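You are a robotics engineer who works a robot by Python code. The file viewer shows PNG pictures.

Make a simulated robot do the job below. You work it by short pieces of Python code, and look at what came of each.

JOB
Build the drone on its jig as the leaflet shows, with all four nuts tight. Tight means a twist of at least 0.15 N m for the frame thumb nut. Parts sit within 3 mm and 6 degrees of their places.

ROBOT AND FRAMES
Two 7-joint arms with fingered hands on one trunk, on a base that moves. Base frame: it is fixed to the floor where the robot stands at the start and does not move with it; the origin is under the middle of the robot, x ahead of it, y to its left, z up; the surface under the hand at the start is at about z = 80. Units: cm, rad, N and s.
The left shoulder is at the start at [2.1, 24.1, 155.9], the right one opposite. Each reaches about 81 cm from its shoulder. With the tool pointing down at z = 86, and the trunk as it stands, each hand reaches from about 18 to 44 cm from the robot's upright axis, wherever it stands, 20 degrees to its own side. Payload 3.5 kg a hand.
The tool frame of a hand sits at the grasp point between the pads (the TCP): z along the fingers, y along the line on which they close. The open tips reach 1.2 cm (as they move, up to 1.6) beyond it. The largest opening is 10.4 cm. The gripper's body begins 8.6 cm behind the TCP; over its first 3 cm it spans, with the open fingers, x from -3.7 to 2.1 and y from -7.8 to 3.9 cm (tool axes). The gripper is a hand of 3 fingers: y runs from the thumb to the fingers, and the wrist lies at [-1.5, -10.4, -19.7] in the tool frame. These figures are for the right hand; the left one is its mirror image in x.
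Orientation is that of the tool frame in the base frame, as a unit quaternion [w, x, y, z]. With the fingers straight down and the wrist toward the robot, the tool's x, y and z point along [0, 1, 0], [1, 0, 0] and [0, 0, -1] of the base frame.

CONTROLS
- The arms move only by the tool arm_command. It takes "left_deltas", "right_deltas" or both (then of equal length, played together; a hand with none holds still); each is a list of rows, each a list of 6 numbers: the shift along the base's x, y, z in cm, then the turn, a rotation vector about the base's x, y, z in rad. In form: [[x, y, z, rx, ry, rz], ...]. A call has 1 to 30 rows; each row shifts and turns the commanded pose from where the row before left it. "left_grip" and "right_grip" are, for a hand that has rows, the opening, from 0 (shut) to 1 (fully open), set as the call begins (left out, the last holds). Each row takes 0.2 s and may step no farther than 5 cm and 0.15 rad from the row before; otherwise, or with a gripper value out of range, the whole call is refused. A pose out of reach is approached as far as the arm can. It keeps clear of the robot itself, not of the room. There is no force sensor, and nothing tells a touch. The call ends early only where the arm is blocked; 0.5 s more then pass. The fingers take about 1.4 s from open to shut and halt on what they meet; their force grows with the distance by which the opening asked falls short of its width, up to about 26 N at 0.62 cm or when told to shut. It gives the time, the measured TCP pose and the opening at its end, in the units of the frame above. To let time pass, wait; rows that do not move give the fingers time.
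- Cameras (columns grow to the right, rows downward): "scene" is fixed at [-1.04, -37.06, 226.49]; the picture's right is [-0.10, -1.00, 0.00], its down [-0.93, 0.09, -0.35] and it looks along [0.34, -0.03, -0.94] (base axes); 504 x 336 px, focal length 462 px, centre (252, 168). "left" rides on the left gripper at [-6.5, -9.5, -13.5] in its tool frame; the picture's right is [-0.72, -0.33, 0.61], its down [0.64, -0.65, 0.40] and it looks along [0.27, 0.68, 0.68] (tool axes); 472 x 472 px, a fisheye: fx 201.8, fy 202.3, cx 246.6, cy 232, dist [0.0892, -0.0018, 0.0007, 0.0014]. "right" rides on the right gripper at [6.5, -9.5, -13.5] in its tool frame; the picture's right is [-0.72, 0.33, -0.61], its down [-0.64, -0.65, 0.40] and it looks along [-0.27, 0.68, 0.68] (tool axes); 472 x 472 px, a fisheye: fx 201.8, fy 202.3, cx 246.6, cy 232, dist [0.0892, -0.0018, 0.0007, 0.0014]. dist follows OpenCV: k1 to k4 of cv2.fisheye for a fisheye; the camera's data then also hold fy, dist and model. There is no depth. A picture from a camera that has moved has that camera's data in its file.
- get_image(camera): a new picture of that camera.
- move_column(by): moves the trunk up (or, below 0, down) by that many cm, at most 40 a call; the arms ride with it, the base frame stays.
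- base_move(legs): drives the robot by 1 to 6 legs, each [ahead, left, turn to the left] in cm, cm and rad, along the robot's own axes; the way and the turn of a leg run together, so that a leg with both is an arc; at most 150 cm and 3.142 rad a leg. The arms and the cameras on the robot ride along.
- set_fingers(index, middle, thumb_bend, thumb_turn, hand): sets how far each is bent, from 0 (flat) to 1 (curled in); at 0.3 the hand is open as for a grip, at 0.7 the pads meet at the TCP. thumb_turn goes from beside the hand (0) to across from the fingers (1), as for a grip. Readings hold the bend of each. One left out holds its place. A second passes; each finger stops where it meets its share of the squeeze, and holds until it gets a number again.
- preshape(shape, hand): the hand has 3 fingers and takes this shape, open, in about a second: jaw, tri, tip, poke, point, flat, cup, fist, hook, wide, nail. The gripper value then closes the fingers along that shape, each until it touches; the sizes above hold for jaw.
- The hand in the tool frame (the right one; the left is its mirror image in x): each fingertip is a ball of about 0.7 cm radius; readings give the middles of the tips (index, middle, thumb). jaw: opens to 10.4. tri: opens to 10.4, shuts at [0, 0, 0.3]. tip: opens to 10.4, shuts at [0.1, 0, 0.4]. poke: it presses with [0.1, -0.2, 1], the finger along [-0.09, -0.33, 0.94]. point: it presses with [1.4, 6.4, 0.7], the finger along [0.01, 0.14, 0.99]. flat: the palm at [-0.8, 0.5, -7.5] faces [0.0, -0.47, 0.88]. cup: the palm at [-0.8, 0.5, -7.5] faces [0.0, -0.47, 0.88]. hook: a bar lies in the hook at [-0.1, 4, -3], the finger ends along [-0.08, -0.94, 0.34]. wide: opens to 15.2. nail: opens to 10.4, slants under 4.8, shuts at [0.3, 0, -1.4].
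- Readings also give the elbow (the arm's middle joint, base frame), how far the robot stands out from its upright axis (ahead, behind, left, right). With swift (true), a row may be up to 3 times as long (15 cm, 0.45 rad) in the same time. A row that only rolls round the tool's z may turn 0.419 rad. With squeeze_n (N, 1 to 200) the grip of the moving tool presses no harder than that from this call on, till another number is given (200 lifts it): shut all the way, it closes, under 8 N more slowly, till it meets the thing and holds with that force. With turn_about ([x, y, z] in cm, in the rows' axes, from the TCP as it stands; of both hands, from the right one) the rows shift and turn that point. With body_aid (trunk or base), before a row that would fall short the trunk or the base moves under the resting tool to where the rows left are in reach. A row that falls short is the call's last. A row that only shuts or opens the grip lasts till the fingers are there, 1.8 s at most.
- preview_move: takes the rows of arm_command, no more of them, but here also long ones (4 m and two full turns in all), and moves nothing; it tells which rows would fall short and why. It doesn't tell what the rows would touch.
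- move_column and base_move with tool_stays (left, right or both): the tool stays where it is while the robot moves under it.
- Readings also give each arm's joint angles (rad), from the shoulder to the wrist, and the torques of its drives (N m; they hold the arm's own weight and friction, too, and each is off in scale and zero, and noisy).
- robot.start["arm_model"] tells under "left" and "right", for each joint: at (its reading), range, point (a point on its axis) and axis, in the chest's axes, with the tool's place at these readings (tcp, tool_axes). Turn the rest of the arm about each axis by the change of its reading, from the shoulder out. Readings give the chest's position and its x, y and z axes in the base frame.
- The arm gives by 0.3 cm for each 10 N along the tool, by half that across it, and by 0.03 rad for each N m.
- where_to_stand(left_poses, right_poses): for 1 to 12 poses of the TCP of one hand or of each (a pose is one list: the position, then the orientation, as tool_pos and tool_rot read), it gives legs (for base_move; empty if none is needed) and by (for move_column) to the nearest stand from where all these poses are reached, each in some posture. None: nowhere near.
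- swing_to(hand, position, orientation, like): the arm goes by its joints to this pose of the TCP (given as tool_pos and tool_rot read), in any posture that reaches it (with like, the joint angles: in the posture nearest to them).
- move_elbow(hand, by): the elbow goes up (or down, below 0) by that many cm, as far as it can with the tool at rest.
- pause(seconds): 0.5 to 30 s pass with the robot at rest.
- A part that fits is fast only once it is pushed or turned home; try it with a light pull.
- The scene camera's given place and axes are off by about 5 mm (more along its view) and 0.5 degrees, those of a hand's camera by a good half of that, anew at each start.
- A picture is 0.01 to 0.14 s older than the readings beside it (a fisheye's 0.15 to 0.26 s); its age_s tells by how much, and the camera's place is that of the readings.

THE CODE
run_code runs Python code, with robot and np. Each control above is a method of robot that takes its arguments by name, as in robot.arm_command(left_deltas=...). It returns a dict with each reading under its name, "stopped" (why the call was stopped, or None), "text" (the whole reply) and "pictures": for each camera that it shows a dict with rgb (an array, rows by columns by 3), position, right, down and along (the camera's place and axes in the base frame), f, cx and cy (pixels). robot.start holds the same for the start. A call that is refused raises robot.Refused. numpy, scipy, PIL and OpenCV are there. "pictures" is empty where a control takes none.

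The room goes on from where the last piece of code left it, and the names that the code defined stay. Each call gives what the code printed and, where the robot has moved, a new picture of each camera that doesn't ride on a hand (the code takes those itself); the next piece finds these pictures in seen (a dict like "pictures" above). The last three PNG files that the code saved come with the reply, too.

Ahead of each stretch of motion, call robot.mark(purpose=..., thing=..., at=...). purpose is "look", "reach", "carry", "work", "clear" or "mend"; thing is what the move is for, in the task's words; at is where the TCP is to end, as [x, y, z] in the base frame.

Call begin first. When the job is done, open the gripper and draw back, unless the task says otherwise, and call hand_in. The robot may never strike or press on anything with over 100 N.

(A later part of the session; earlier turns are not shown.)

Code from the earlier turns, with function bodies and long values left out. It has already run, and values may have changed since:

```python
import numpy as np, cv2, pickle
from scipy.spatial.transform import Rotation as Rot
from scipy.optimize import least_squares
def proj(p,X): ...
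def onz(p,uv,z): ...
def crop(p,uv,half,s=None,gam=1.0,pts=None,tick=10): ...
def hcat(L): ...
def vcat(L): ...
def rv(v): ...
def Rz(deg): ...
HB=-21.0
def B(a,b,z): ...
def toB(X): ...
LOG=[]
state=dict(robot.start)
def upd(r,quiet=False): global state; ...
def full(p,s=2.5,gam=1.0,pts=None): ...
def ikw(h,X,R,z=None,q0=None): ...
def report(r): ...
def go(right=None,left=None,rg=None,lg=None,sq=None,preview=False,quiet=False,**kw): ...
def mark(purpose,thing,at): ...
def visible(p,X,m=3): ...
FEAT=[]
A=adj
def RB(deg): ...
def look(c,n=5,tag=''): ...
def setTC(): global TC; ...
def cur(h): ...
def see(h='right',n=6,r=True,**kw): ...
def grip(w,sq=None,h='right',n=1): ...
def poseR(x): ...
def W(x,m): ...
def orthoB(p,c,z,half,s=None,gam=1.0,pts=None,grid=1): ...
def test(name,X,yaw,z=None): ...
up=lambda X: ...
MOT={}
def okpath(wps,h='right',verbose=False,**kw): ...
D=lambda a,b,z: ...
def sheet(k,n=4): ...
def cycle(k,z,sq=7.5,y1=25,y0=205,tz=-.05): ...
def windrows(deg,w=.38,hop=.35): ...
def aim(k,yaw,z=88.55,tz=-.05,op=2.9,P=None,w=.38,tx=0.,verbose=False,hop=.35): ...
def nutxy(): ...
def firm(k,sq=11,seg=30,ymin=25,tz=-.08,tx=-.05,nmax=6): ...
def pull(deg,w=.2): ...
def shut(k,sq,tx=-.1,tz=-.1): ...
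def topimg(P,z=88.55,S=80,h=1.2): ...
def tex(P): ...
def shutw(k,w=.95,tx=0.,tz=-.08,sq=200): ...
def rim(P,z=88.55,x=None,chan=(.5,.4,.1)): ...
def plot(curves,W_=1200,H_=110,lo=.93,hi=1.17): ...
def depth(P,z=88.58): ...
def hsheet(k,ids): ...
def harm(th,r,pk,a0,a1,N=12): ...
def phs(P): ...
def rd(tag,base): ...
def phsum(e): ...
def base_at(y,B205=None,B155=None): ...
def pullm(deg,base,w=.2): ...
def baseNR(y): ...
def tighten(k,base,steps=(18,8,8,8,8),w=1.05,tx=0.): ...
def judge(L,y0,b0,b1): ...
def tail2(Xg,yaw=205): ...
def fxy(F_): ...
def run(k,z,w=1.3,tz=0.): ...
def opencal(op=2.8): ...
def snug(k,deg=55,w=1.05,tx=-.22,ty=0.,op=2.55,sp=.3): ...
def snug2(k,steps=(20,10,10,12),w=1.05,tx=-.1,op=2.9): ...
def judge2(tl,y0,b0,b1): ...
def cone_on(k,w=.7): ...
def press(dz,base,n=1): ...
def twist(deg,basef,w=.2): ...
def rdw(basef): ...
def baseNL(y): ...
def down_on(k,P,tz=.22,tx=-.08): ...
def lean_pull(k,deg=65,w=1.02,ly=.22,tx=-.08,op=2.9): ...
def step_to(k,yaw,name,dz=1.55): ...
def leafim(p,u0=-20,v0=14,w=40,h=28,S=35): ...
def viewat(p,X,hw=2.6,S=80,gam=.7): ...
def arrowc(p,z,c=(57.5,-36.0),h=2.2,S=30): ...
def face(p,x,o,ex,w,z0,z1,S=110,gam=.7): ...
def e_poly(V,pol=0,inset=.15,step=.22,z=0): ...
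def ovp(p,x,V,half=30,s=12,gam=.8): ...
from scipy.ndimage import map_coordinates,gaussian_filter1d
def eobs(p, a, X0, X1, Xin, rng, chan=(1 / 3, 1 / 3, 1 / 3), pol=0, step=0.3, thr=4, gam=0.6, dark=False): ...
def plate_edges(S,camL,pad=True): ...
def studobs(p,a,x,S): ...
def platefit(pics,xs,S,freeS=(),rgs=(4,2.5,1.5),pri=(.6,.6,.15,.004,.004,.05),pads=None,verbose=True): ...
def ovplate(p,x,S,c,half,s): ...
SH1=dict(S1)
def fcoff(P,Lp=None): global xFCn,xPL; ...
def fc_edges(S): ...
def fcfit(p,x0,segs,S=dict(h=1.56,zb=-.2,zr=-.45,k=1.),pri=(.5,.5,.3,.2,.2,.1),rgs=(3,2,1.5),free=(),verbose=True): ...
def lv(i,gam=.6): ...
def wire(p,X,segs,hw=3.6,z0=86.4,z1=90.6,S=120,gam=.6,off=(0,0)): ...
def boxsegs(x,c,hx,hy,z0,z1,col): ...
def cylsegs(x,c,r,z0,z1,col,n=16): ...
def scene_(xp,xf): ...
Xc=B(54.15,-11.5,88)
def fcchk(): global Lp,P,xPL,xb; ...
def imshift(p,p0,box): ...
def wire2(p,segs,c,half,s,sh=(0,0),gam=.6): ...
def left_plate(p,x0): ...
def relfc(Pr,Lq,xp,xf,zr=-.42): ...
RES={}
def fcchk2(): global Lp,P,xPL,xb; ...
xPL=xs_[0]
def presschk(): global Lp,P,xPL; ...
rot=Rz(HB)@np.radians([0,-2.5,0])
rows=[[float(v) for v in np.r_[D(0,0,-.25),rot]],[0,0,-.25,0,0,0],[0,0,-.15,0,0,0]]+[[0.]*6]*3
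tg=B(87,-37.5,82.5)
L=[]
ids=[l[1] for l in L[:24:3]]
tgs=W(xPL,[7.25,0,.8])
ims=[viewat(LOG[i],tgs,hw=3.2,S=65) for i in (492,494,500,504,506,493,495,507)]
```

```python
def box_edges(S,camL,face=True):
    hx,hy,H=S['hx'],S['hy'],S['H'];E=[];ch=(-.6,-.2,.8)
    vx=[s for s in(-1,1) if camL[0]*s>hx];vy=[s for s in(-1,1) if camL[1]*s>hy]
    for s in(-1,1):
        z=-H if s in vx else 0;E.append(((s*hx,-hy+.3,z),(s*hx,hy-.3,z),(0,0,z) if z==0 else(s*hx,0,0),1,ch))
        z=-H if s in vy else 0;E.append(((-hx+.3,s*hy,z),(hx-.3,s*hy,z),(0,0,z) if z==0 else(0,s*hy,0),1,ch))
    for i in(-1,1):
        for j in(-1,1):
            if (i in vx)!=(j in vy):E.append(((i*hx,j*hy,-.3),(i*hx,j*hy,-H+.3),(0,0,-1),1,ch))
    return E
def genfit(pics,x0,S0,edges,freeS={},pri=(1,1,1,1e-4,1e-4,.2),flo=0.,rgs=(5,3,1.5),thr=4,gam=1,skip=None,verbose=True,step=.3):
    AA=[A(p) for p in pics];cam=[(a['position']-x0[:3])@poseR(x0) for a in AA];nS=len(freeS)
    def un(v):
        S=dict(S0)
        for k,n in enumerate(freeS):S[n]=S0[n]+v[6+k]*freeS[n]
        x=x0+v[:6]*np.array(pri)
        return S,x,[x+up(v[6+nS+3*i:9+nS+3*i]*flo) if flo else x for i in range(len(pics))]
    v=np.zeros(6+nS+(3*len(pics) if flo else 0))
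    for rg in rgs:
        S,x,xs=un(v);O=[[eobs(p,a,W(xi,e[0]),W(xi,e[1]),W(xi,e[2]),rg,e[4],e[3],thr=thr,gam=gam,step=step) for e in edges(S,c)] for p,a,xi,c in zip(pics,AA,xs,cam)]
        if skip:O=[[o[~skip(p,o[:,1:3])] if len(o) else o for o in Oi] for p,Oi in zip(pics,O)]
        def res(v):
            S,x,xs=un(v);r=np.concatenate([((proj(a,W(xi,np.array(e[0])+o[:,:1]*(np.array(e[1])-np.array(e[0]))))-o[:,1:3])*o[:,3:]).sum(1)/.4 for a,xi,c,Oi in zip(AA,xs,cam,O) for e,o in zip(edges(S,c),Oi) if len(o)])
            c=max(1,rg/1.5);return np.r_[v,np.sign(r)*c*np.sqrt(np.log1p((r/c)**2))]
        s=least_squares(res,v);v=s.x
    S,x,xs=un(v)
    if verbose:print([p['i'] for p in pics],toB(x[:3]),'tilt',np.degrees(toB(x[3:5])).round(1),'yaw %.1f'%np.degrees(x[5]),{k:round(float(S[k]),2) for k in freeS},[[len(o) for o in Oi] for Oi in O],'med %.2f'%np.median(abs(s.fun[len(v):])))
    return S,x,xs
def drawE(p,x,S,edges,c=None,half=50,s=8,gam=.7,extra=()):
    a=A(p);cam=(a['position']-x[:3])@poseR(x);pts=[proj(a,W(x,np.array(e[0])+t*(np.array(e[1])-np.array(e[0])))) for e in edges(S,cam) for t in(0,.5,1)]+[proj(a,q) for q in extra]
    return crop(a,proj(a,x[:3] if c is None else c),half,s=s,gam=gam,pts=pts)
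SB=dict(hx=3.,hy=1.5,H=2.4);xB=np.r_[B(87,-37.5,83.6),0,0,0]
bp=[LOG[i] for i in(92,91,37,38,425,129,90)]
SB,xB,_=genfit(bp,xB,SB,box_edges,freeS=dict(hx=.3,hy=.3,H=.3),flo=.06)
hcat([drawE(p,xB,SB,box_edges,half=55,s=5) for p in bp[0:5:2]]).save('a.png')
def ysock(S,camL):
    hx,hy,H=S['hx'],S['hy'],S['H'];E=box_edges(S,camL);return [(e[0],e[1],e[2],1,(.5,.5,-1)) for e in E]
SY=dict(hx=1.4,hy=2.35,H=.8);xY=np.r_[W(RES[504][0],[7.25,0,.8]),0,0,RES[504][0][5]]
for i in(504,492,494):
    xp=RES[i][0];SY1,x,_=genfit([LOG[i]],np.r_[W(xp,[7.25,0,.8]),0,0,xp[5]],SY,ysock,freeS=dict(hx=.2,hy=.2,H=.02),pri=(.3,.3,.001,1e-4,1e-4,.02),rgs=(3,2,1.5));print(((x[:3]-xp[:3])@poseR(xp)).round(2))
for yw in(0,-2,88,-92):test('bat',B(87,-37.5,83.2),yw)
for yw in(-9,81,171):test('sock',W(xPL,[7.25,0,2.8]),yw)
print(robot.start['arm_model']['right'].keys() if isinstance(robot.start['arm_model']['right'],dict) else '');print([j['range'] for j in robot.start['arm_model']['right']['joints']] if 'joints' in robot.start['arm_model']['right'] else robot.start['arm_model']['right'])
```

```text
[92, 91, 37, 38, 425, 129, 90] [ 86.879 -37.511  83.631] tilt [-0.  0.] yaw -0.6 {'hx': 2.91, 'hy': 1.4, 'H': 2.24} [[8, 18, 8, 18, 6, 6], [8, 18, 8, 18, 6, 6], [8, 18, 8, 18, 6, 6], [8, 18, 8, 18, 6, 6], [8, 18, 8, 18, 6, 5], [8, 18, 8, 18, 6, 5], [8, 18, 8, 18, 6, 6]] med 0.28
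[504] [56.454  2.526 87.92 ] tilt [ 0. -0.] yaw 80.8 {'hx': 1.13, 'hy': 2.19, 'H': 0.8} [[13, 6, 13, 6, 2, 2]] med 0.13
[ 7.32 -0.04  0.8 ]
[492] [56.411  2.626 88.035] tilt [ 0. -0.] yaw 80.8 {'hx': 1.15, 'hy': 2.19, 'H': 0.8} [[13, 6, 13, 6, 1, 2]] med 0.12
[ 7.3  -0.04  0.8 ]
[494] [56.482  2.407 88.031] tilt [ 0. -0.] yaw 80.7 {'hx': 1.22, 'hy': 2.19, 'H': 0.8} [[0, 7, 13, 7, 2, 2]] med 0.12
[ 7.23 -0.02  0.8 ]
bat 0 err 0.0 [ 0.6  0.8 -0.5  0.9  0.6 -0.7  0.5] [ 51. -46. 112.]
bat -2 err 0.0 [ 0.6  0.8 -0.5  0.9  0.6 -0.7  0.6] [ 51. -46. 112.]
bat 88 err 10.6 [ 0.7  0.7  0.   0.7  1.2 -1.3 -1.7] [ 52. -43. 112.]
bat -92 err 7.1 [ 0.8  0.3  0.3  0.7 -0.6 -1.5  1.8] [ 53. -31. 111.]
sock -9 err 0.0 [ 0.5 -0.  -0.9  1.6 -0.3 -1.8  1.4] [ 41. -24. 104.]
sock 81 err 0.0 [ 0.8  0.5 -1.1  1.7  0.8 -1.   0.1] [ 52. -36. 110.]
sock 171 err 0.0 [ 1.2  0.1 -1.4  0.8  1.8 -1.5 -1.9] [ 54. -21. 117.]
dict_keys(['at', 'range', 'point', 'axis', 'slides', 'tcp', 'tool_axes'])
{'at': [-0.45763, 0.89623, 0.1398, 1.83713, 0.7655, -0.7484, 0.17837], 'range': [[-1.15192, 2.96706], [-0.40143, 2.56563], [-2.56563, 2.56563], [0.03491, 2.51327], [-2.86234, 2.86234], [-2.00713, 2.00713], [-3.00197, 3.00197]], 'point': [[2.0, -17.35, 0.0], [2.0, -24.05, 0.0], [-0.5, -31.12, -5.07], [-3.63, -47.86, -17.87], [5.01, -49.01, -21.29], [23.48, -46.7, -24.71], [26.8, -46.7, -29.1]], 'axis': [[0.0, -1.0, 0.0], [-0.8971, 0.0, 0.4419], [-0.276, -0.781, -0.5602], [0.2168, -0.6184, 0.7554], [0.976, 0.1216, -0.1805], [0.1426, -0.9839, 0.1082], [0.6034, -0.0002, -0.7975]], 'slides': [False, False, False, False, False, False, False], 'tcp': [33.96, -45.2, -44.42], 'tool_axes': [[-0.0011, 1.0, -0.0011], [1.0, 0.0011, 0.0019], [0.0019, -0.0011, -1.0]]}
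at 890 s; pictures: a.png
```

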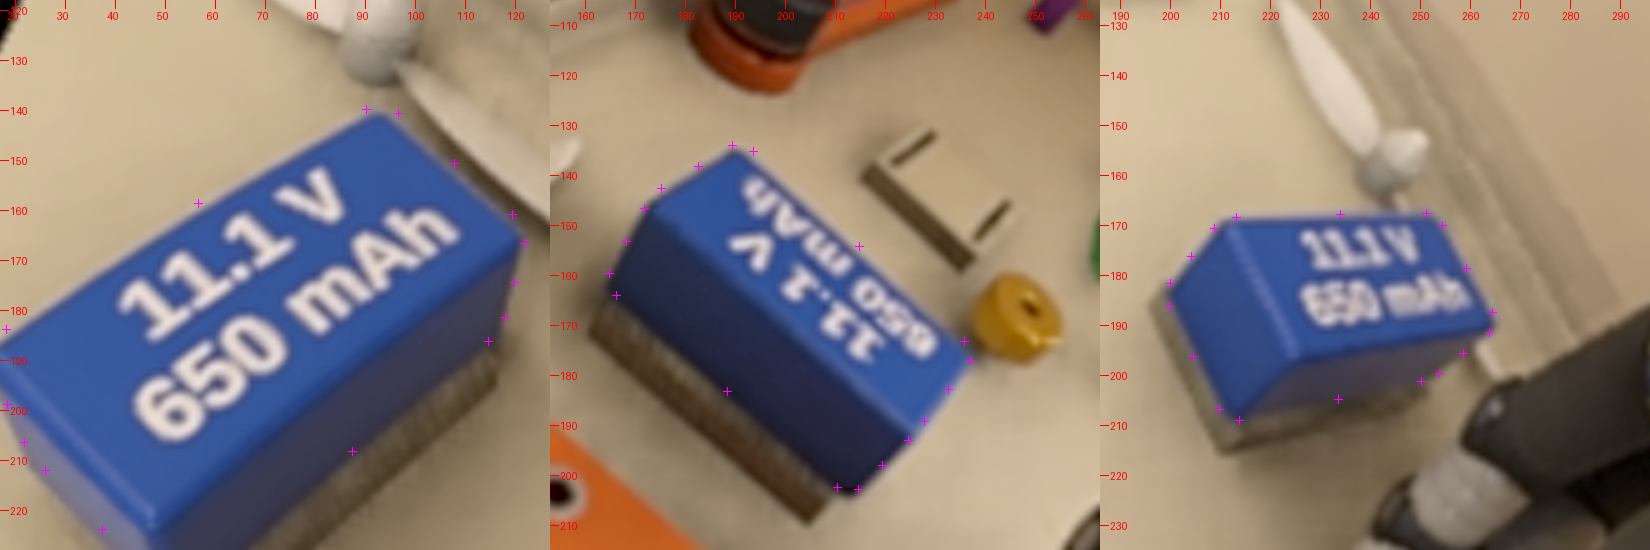

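```python
for f in FEAT:
    if f['name'] in('scrap','pg','pg1','pw1','bat','trayc','nest','speck'):print(f['name'],toB(f['X']))
S0_=look('scene',3)
orthoB(S0_,(62,-10),82,42,s=11,grid=5,gam=.8).save('a.png')
def best(tg,n=8,elmax=90):
    L=[]
    for p in LOG:
        if p['cam']=='scene':continue
        a=A(p)
        if visible(a,np.array([tg+B(i*2,j*2,0) for i in(-1,0,1) for j in(-1,0,1)])):
            d=toB(a['position']-tg);L.append((round(float(np.linalg.norm(d)),1),p['i'],p['cam'][0],round(float(np.degrees(np.arctan2(d[2],np.hypot(d[0],d[1]))))),round(float(np.degrees(np.arctan2(d[1],d[0]))))))
    L=[l for l in L if l[3]<=elmax];L.sort();print(L[:n]);return [l[1] for l in L[:n]]
ims=[]
for tg in(B(92.5,-33,81.3),B(69,-47,81.3),B(83.4,-26.1,81.3),B(82,-56,81.3)):
    v=best(tg,12);ims.append(hcat([viewat(LOG[i],tg,hw=3,S=65) for i in v[:12:3]]))
vcat(ims[:2]).save('b.png');vcat(ims[2:]).save('c.png')
```

```text
speck [ 76.267 -54.929  80.034]
speck [ 80.829 -34.381  80.619]
pg [ 84.372 -26.009  80.499]
pg [ 83.28  -56.657  80.451]
speck [ 45.735 -48.241  80.474]
speck [ 45.605 -52.929  80.302]
scrap [51.696 25.236 80.327]
scrap [48.468 25.514 80.316]
bat [ 86.067 -36.738  83.602]
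bat [ 88.206 -37.937  83.633]
pg1 [ 89.119 -26.182  80.717]
pg1 [ 78.381 -26.07   80.687]
pw1 [ 92.483 -27.511  81.353]
pw1 [ 92.45  -37.992  80.9  ]
nest [ 86.86  -46.947  81.123]
speck [ 80.29  -54.156  80.551]
trayc [ 94.232 -24.117  83.168]
[(17.9, 37, 'r', 47, 126), (20.2, 38, 'r', 53, 125), (20.4, 92, 'r', 40, -134), (20.9, 36, 'r', 55, 123), (21.2, 91, 'r', 43, -134), (21.2, 93, 'r', 43, -134), (26.3, 425, 'r', 30, -151), (27.0, 426, 'r', 33, -151), (27.8, 90, 'r', 48, -142), (28.1, 424, 'r', 34, -152), (30.3, 129, 'r', 27, -154), (30.9, 131, 'r', 30, -154)]
[(14.1, 52, 'r', 70, 2), (14.1, 129, 'r', 81, 107), (15.7, 131, 'r', 82, 104), (16.5, 128, 'r', 81, 106), (17.0, 53, 'r', 74, 1), (17.6, 51, 'r', 77, 4), (22.1, 18, 'r', 46, 143), (22.1, 19, 'r', 46, 143), (22.3, 23, 'r', 45, 137), (22.3, 24, 'r', 45, 137), (22.3, 25, 'r', 45, 137), (23.0, 26, 'r', 47, 137)]
[(13.7, 37, 'r', 75, 55), (16.6, 38, 'r', 77, 56), (17.6, 36, 'r', 77, 51), (24.7, 425, 'r', 32, -121), (25.5, 426, 'r', 35, -121), (26.3, 424, 'r', 36, -123), (27.8, 129, 'r', 30, -129), (28.6, 131, 'r', 33, -128), (28.8, 128, 'r', 34, -129), (35.7, 47, 'r', 27, 158), (36.3, 45, 'r', 28, 158), (36.9, 490, 'r', 22, -175)]
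[(14.1, 145, 'r', 77, 56), (14.4, 142, 'r', 85, 143), (14.4, 143, 'r', 85, 143), (14.6, 144, 'r', 77, 62), (15.3, 139, 'r', 85, 147), (15.3, 141, 'r', 86, 148), (15.7, 146, 'r', 79, 56), (16.2, 138, 'r', 86, 148), (17.7, 92, 'r', 48, 92), (18.2, 52, 'r', 47, 132), (18.6, 91, 'r', 51, 92), (18.6, 93, 'r', 51, 91)]
at 890 s; pictures: a.png, b.png, c.png
```

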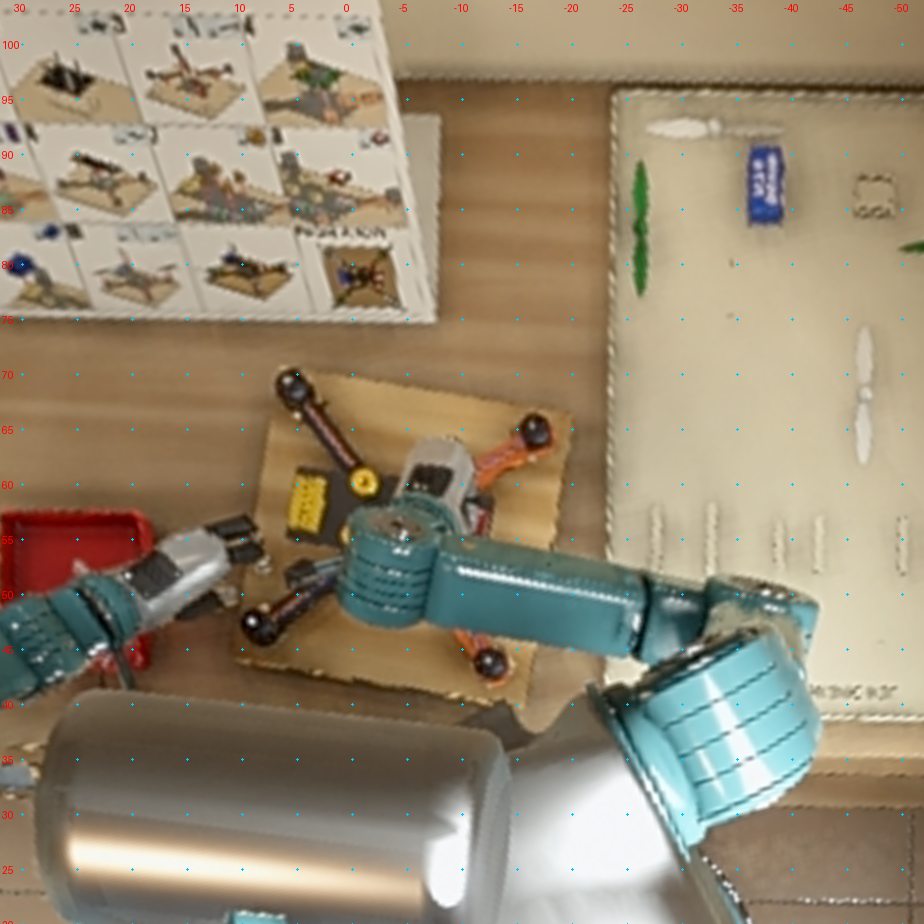

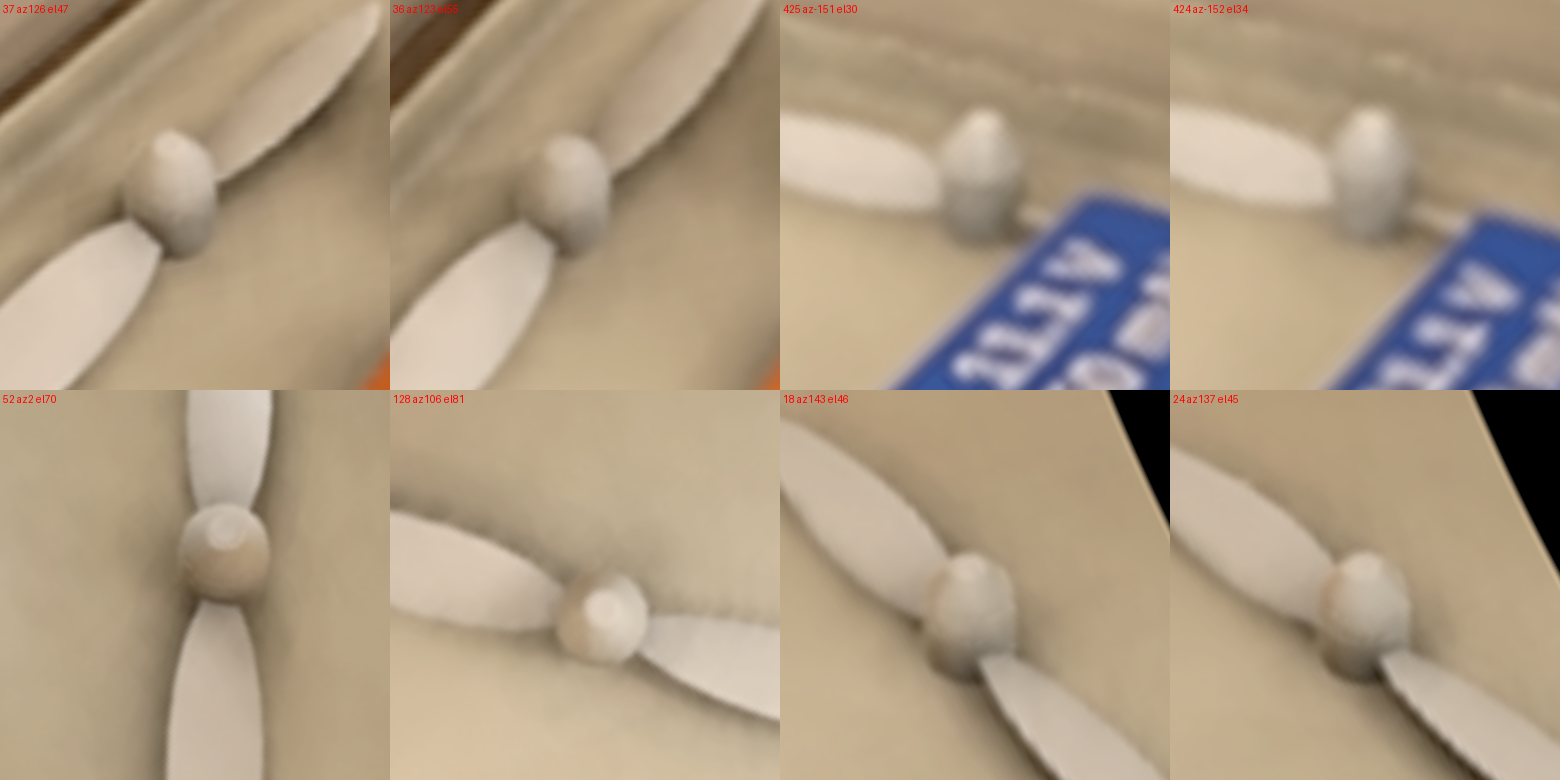

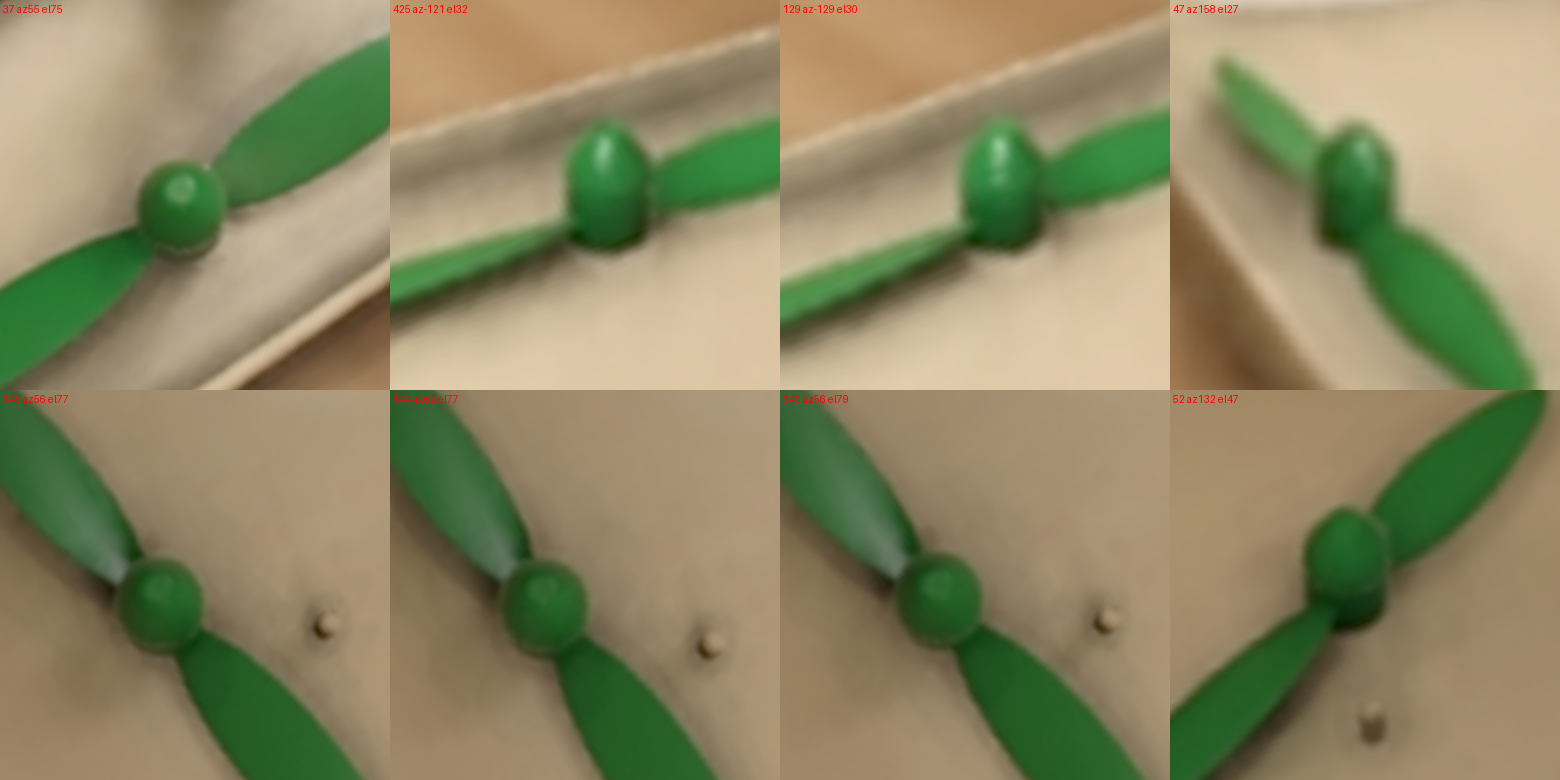

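```python
MO={k:W(xPL,[15.04*np.cos(np.radians(t)),15.04*np.sin(np.radians(t)),0]) for k,t in(('FL',-45),('NL',45),('NR',135),('FR',-135))}
for k in MO:MO[k][2]=87.6;print(k,toB(MO[k]),toB(MOT[k][:3]))
for k,ys in(('FL',(-54,126)),('NL',(36,216)),('NR',(-54,126)),('FR',(36,216))):
    for y in ys:test(k,MO[k],y)
for n,X_,ys in(('w1',B(92.5,-33,81.6),(0,)),('w2',B(69,-47,81.6),(90,-90)),('g1',B(83.4,-26.1,81.6),(90,-90)),('g2',B(82,-56,81.6),(0,180))):
    for y in ys:test(n,X_,y)
def pose(X,R):
    q=Rot.from_matrix(R).as_quat();return [float(v) for v in np.r_[X,q[3],q[:3]]]
for nm,ps in(('w1+FL',[pose(B(92.5,-33,81.6),RB(0)),pose(MO['FL'],RB(-54))]),('w1+FL126',[pose(B(92.5,-33,81.6),RB(0)),pose(MO['FL'],RB(126))]),('g1+FR',[pose(B(83.4,-26.1,81.6),RB(90)),pose(MO['FR'],RB(36))]),('g2+NL',[pose(B(82,-56,81.6),RB(0)),pose(MO['NL'],RB(36))]),('w2+NR',[pose(B(69,-47,81.6),RB(90)),pose(MO['NR'],RB(126))])):
    r=robot.where_to_stand(right_poses=ps);print(nm,r['text'][:200])
print(state['trunk travel left (down, up)'],state['chest axes'],state['stands out'])
```

```text
FL [67.529  4.291 87.6  ] [57.931 -2.565 84.561]
NL [46.528  7.658 87.6  ] [53.37  -1.731 84.474]
NR [ 43.161 -13.343  87.6  ] [52.417 -6.414 84.454]
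FR [ 64.162 -16.71   87.6  ] [57.255 -7.172 84.467]
FL -54 err 1.9 [ 1.  -0.3 -0.9  0.4 -0.  -1.7  2.1] [ 46. -13. 116.]
FL 126 err 1.0 [ 1.1 -0.  -0.7  0.3  1.3 -1.3 -1.7] [ 53. -19. 118.]
NL 36 err 0.0 [ 0.5  0.1 -1.2  1.7 -0.1 -1.5  1.1] [ 42. -27. 103.]
NL 216 err 34.7 [ 0.8 -0.3 -1.   0.3  1.1 -1.  -2.8] [ 42. -14. 110.]
NR -54 err 10.5 [-0.1  0.2 -0.8  2.1 -0.6 -2.   2. ] [ 28. -40. 100.]
NR 126 err 0.0 [ 0.8  1.  -1.5  2.1  1.3 -0.8 -0.7] [ 53. -47. 116.]
FR 36 err 0.0 [ 0.3  0.9 -0.7  2.   0.4 -1.   0.8] [ 46. -50. 111.]
FR 216 err 0.0 [ 1.2  0.4 -1.5  1.   1.6 -1.8 -2.7] [ 57. -31. 118.]
w1 0 err 1.8 [ 1.   0.5 -0.8  0.2  0.9 -0.5  0.2] [ 56. -35. 115.]
w2 90 err 0.0 [ 0.2  1.1 -0.5  0.9 -1.1  1.2  1.2] [ 47. -54. 116.]
w2 -90 err 0.0 [ 0.1  0.5  0.2  1.4 -0.2 -1.8  1.8] [ 40. -44. 103.]
g1 90 err 5.3 [ 0.8  0.5 -0.3  0.5  1.3 -1.2 -1.7] [ 54. -37. 113.]
g1 -90 err 5.0 [ 0.9  0.1  0.2  0.4 -0.7 -1.5  2. ] [ 53. -25. 113.]
g2 0 err 0.0 [ 0.4  1.1 -0.8  0.8  1.6 -0.3 -0.1] [ 48. -54. 117.]
g2 180 err 16.9 [ 1.   0.4  1.4  0.6 -1.1 -1.7  2.6] [ 56. -37. 115.]
w1+FL legs: []
by: -30.0
w1+FL126 legs: []
by: -30.0
g1+FR legs: [[-7.5, -7.5, 0.0]]
by: -30.0
g2+NL legs: []
by: -20.0
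w2+NR legs: [[-7.5, -7.5, 0.0]]
by: -20.0
[-39.6, 35.8] [[0.9896, 0.1302, -0.0616], [-0.1305, 0.9914, -0.0005], [0.0611, 0.0085, 0.9981]] [47.3, 24.0, 41.9, 38.2]
at 890 s; pictures: scene
```

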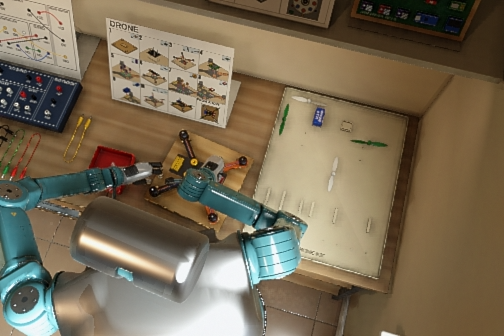

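```python
XL,RL=cur('left');X,R=cur('right')
nn=Rz(HB)@np.array([np.cos(np.radians(60)),np.sin(np.radians(60)),0])
RLv=rv(nn*np.radians(-10))@Rz(-10)@RL if abs(Rz(90)[0,1]+1)<1e-6 else None
print(Rz(90).round(2))
XLv=B(54,17,87.3)
print('left cam',toB(XLv+RLv@TC['left'][0]),'wrist',toB(XLv+RLv@[1.5,-10.4,-19.7]))
print(ikw('left',XLv,RLv))
wl=[(XL+[0,0,3.5],RL),(XLv+[0,0,1.0],RLv)]
print(okpath(wl,'left',verbose=True))
Xb=B(86.88,-37.51,83.0)
wr=[(X+[0,0,3.2],RB(-5)),(B(62,-24,94.5),RB(5)),(B(80,-36,92),RB(2)),(Xb+[0,0,4.6],RB(-.6))]
print(okpath(wr,verbose=True))
```

```text
[[ 0. -1.  0.]
 [ 1.  0.  0.]
 [ 0.  0.  1.]]
left cam [39.809 24.851 94.715] wrist [ 44.     31.795 100.702]
(array([ 1.344,  0.477, -2.216,  1.065,  0.349,  0.703,  0.789]), np.float64(0.008104836597219753), array([ 33.693,  20.538, 120.385]))
5 ['every row is in reach']
True
14 ['every row is in reach']
True
at 890 s; pictures: scene
```

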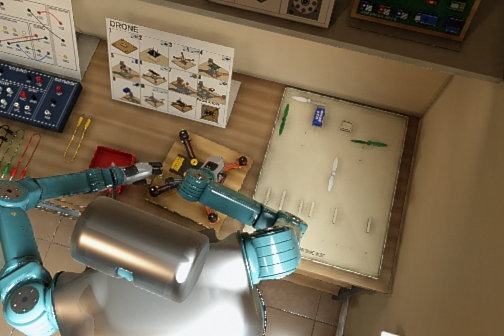

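```python
mark('clear','flight controller',X+[0,0,2.4])
rot=Rot.from_matrix(RB(-7)@R.T).as_rotvec()
report(upd(robot.arm_command(right_deltas=[[0,0,1.2,0,0,0],[float(v) for v in np.r_[0,0,1.8,rot]]],left_deltas=[[0,0,1.5,0,0,0],[0,0,2.2,0,0,0]])))
P=see('right',r=False);Lp=see('left',r=False);Pfc=P
X,R=cur('right');XL,RL=cur('left')
mark('reach','battery',Xb)
wr=[(B(62,-24,94.5),RB(5)),(B(80,-36,92),RB(2)),(Xb+[0,0,4.6],RB(-.6))];wl=[(XLv,RLv)]
if okpath(wr) and okpath(wl,'left'):
    go(right=wr,left=wl,rg=7.2/10.4 if False else None,preview=True)
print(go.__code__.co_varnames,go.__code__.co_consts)
hcat([ovplate(P,xPL,SH1,[-7,0,1],42,10),wire(Lp,Xc,[])]).save('a.png')
```

```text
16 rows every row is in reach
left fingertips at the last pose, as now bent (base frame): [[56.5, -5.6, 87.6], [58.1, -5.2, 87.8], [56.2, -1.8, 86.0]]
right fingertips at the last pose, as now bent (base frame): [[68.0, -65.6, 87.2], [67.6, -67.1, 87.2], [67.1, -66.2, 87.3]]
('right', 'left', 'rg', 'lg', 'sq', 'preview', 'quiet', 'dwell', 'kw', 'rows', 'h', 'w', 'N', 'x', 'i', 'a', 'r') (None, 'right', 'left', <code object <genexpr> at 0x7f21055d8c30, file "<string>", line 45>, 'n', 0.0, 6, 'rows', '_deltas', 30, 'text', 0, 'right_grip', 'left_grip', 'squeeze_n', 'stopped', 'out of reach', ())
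at 893 s; pictures: scene, a.png
```

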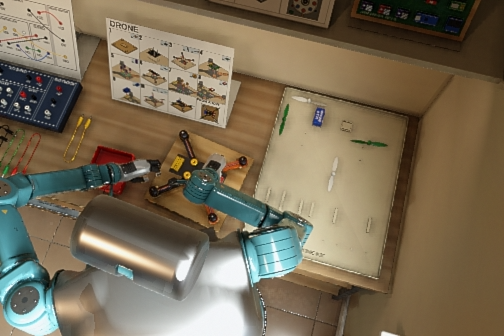

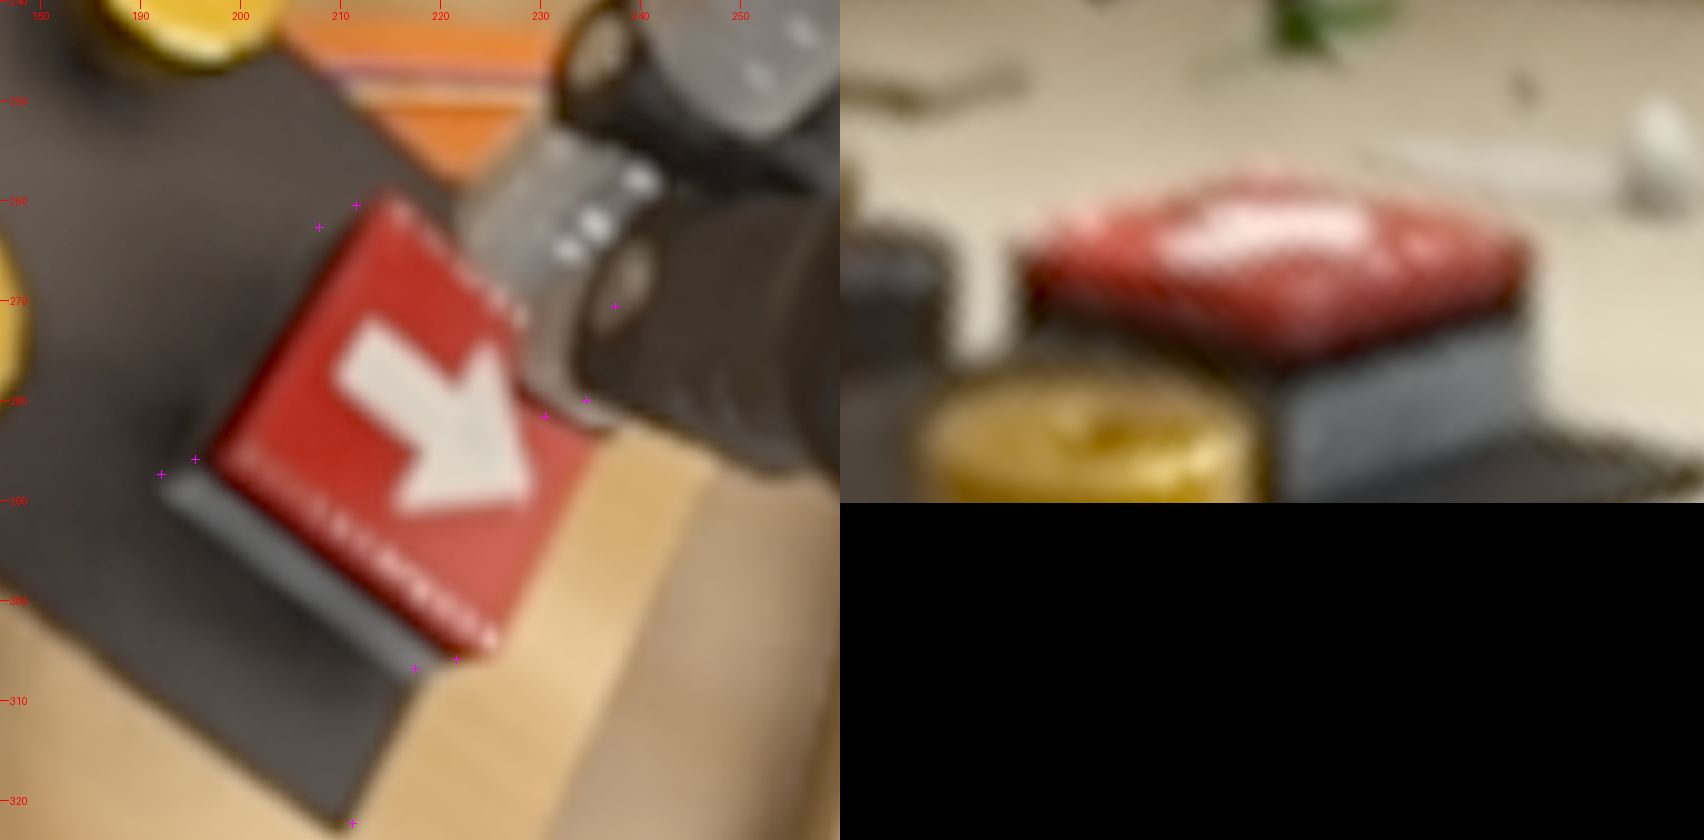

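```python
La=LOG[488]
for z in(82,83,84,85):print(z,toB(onz(A(La),(180,345),z)).round(1),toB(onz(A(La),(298,432),z)).round(1))
print(toB(np.array([56.2,-1.8,86.0])))
hcat([orthoB(La,(50,24),83.5,12,s=30,grid=2),orthoB(Lp,(50,24),83.5,12,s=30,grid=2)]).save('a.png')
```

```text
82 [58.5 19.4 82. ] [42.8 18.5 82. ]
83 [56.5 18.9 83. ] [42.3 18.1 83. ]
84 [54.6 18.4 84. ] [41.8 17.8 84. ]
85 [52.7 18.  85. ] [41.3 17.4 85. ]
[53.112 18.46  86.   ]
at 893 s; pictures: a.png
```

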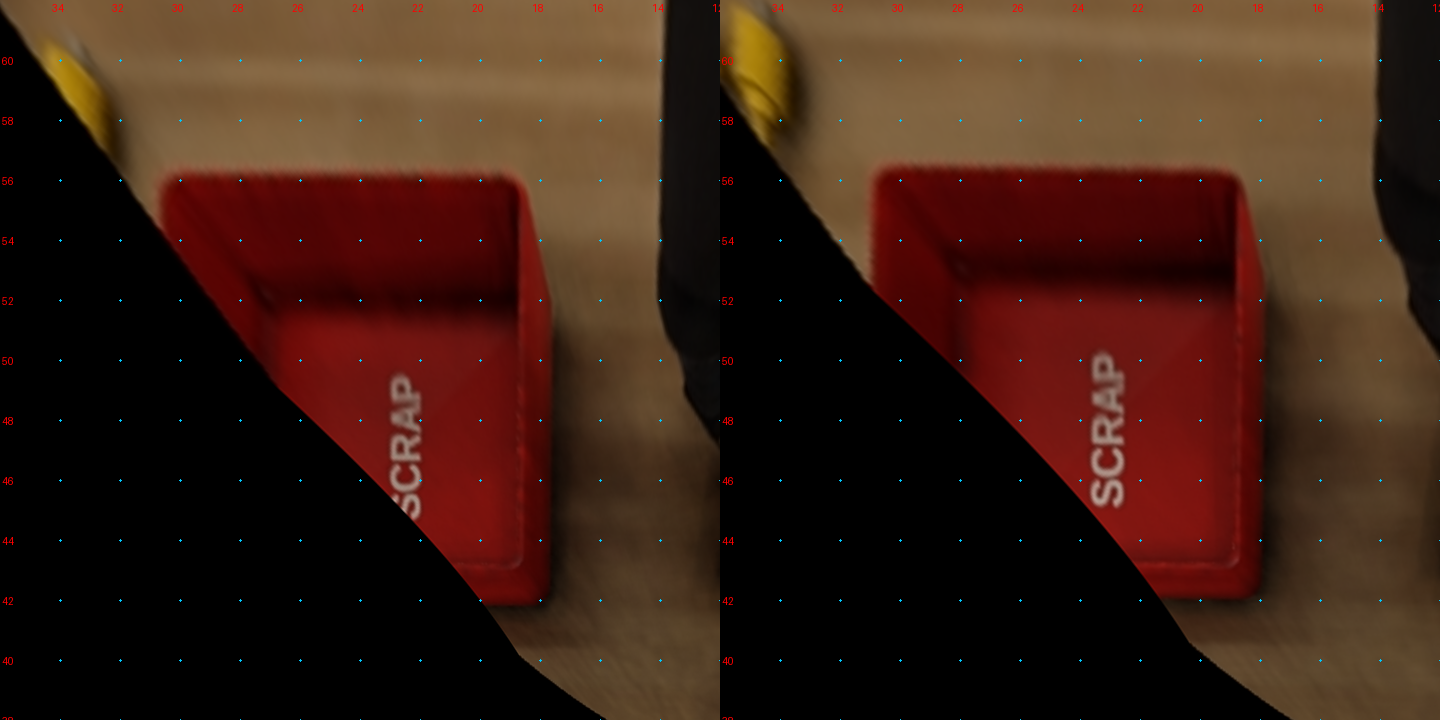

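```python
go(right=wr,left=wl,rg=7.2/10.4,dwell=3)
P=see('right');Lp=see('left',r=False)
print(toB(cur('right')[0]),state['right_fingertips'])
SB1,xB1,_=genfit([P],xB,SB,box_edges,pri=(.5,.5,.01,1e-4,1e-4,.1),rgs=(4,2.5,1.5))
drawE(P,xB1,SB,box_edges,half=70,s=6.5).save('a.png');full(Lp,s=2,gam=.8).save('b.png')
```

```text
right B [ 86.796 -37.646  87.49 ] rot/down [ 0.  -0.2 -0.8] w 7.33 elbow [ 50.2 -48.1 112.4] q [0.508, 0.85, -0.398, 1.133, 0.595, -0.86, 0.567]
t 898.8 chest [ 16.5 -13.7 130.4] [8.36, -19.46, 0.132]
left B [54.165 17.    87.22 ] rot/down [ -8.1 -25.8 -54.3] w 2.54 elbow [ 24.6  31.1 120.5] q [1.354, 0.459, -2.264, 1.052, 0.422, 0.719, 0.749]
t 898.8 chest [ 16.5 -13.7 130.4] [8.36, -19.46, 0.132]
reg 517 7 med 0.43 [ 0.11   0.134 -0.008] [-0.003 -0.017 -0.089]
[ 86.86  -37.502  87.454] [[0.92, 4.34, 0.4], [-0.86, 4.36, 0.4], [-0.01, -4.33, 0.29]]
[517] [ 86.861 -37.422  83.629] tilt [-0.  0.] yaw -0.9 {} [[8, 16, 8, 18, 1, 6]] med 0.50
at 899 s; pictures: scene, a.png, b.png
```

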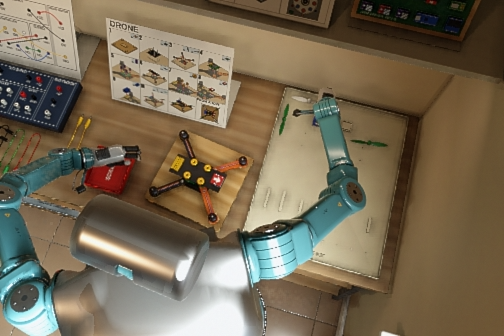

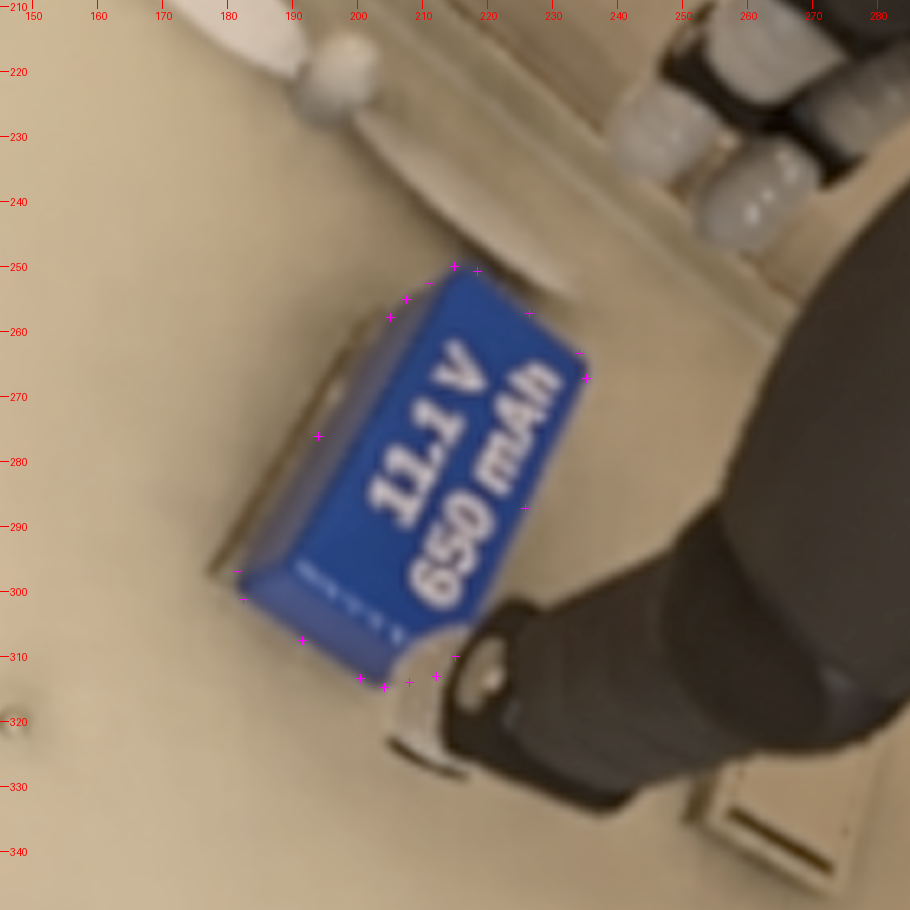

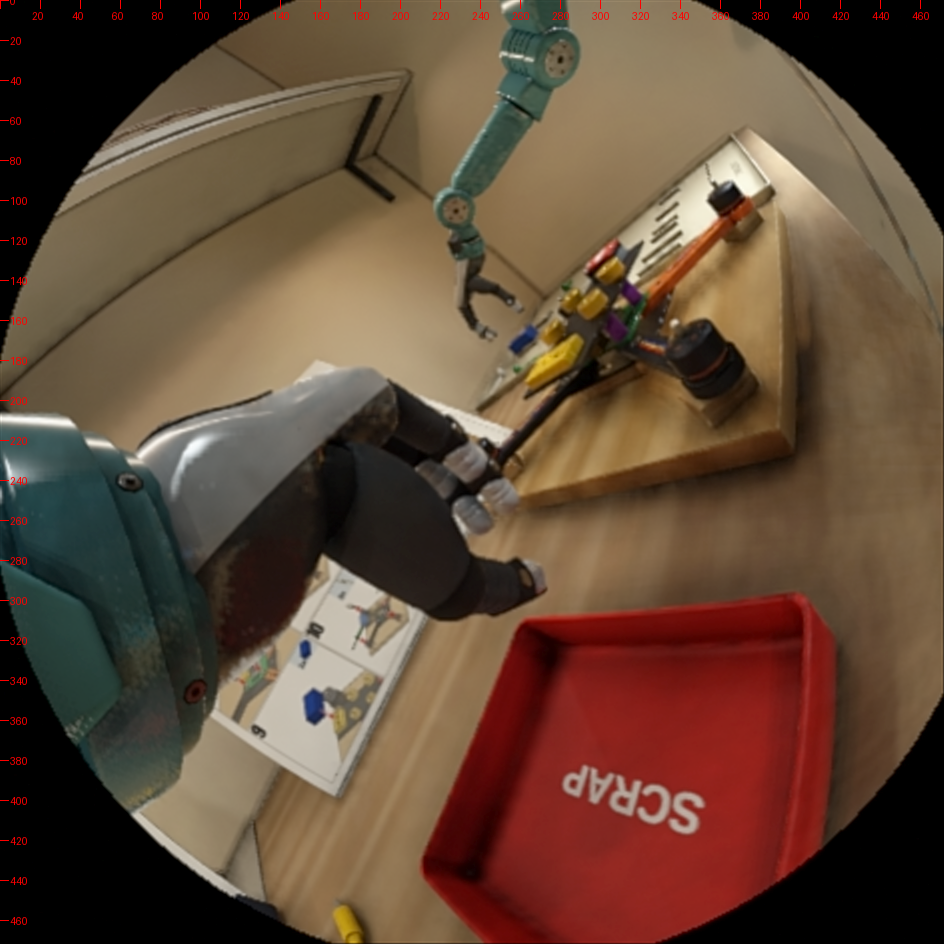

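```python
X,R=cur('right');Xg=B(86.87,-37.46,82.92);d=Xg-X
rows=[[float(v) for v in np.r_[d[:2]*f,d[2]*g,0,0,0]] for f,g in((.5,.2),(.5,.35),(0,.3),(0,.15))]+[[0.]*6]*2
report(upd(robot.arm_command(right_deltas=rows)))
P=see('right');print(toB(cur('right')[0]))
def skipR(p,uv):
    c=map_coordinates(p['rgb'][...,2]-p['rgb'][...,0],[uv[:,1],uv[:,0]],order=1);return c<-60
SB1,xB1,_=genfit([P],xB,SB,box_edges,pri=(.5,.5,.01,1e-4,1e-4,.1),rgs=(4,2.5,1.5))
X,R=cur('right');print('in tool',((xB1[:3]-X)@R).round(2))
drawE(P,xB1,SB,box_edges,half=60,s=7.5).save('a.png')
```

```text
reg 519 5 med 0.72 [ 0.083  0.082 -0.129] [-0.059  0.045 -0.39 ]
[ 86.904 -37.472  83.048]
[519] [ 86.901 -37.414  83.626] tilt [-0.  0.] yaw -1.0 {} [[6, 15, 8, 18, 0, 6]] med 0.26
in tool [ 0.06 -0.   -0.58]
at 900 s; pictures: scene, a.png
```

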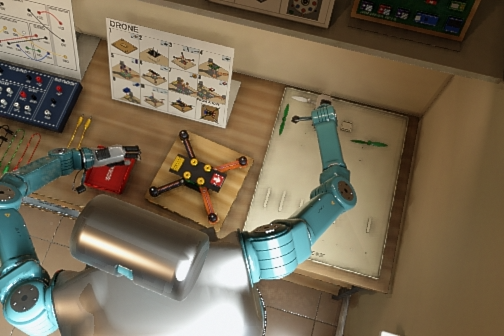

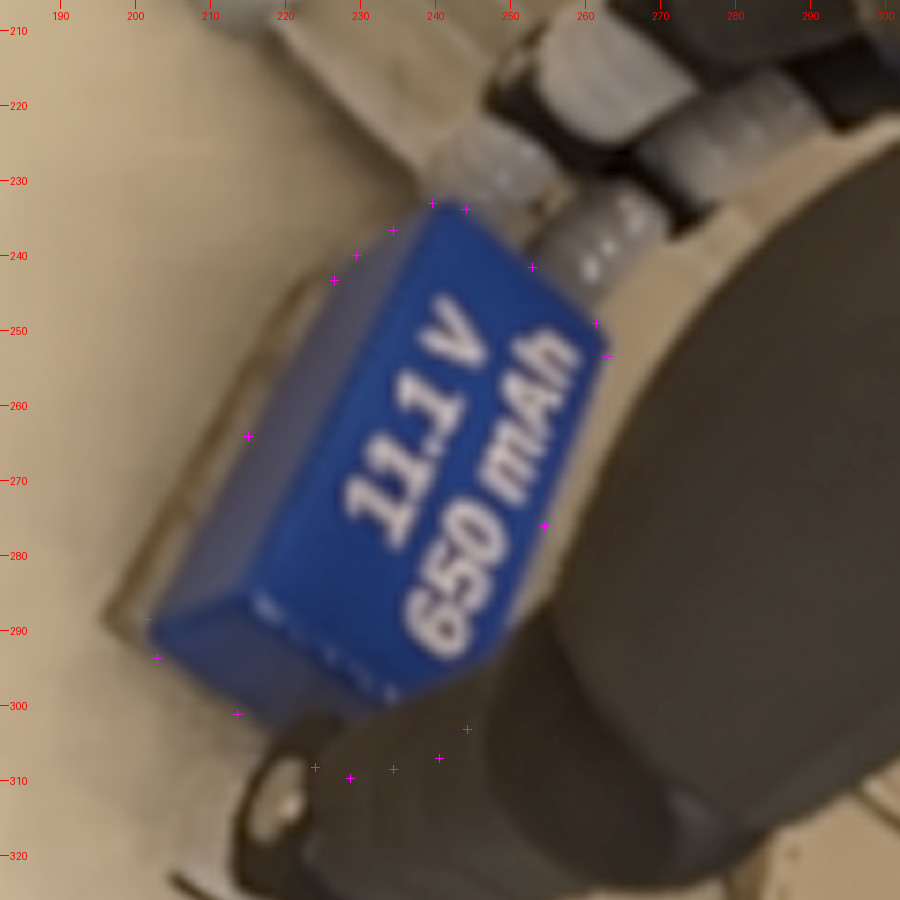

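```python
grip(0,sq=22,n=2)
P=see('right');print(toB(cur('right')[0]))
SB1,xB1,_=genfit([P],xB1,SB,box_edges,pri=(.5,.5,.01,1e-4,1e-4,.1),rgs=(4,2.5,1.5))
X,R=cur('right');print('in tool',((xB1[:3]-X)@R).round(2))
genfit([P],xB1,SB,box_edges,pri=(.5,.5,.3,.05,.05,.1),rgs=(2.5,1.5))
drawE(P,xB1,SB,box_edges,half=60,s=7.5).save('a.png');Pb0=P
```

```text
width 5.36 [[0.84, 3.33, 0.36], [-0.9, 3.35, 0.43], [0.02, -3.46, 0.29]] [0.49, 0.49, 0.49, 1.0] t 901.7
reg 520 6 med 0.59 [ 0.128  0.084 -0.083] [-0.046  0.019 -0.311]
[ 86.984 -37.455  83.064]
[520] [ 86.836 -37.397  83.623] tilt [-0.  0.] yaw -1.0 {} [[4, 14, 8, 18, 0, 6]] med 0.24
in tool [ 0.06 -0.15 -0.56]
[520] [ 86.936 -37.493  83.503] tilt [ 1.8 -0.2] yaw -0.9 {} [[4, 13, 8, 18, 0, 6]] med 0.25
at 902 s; pictures: scene, a.png
```

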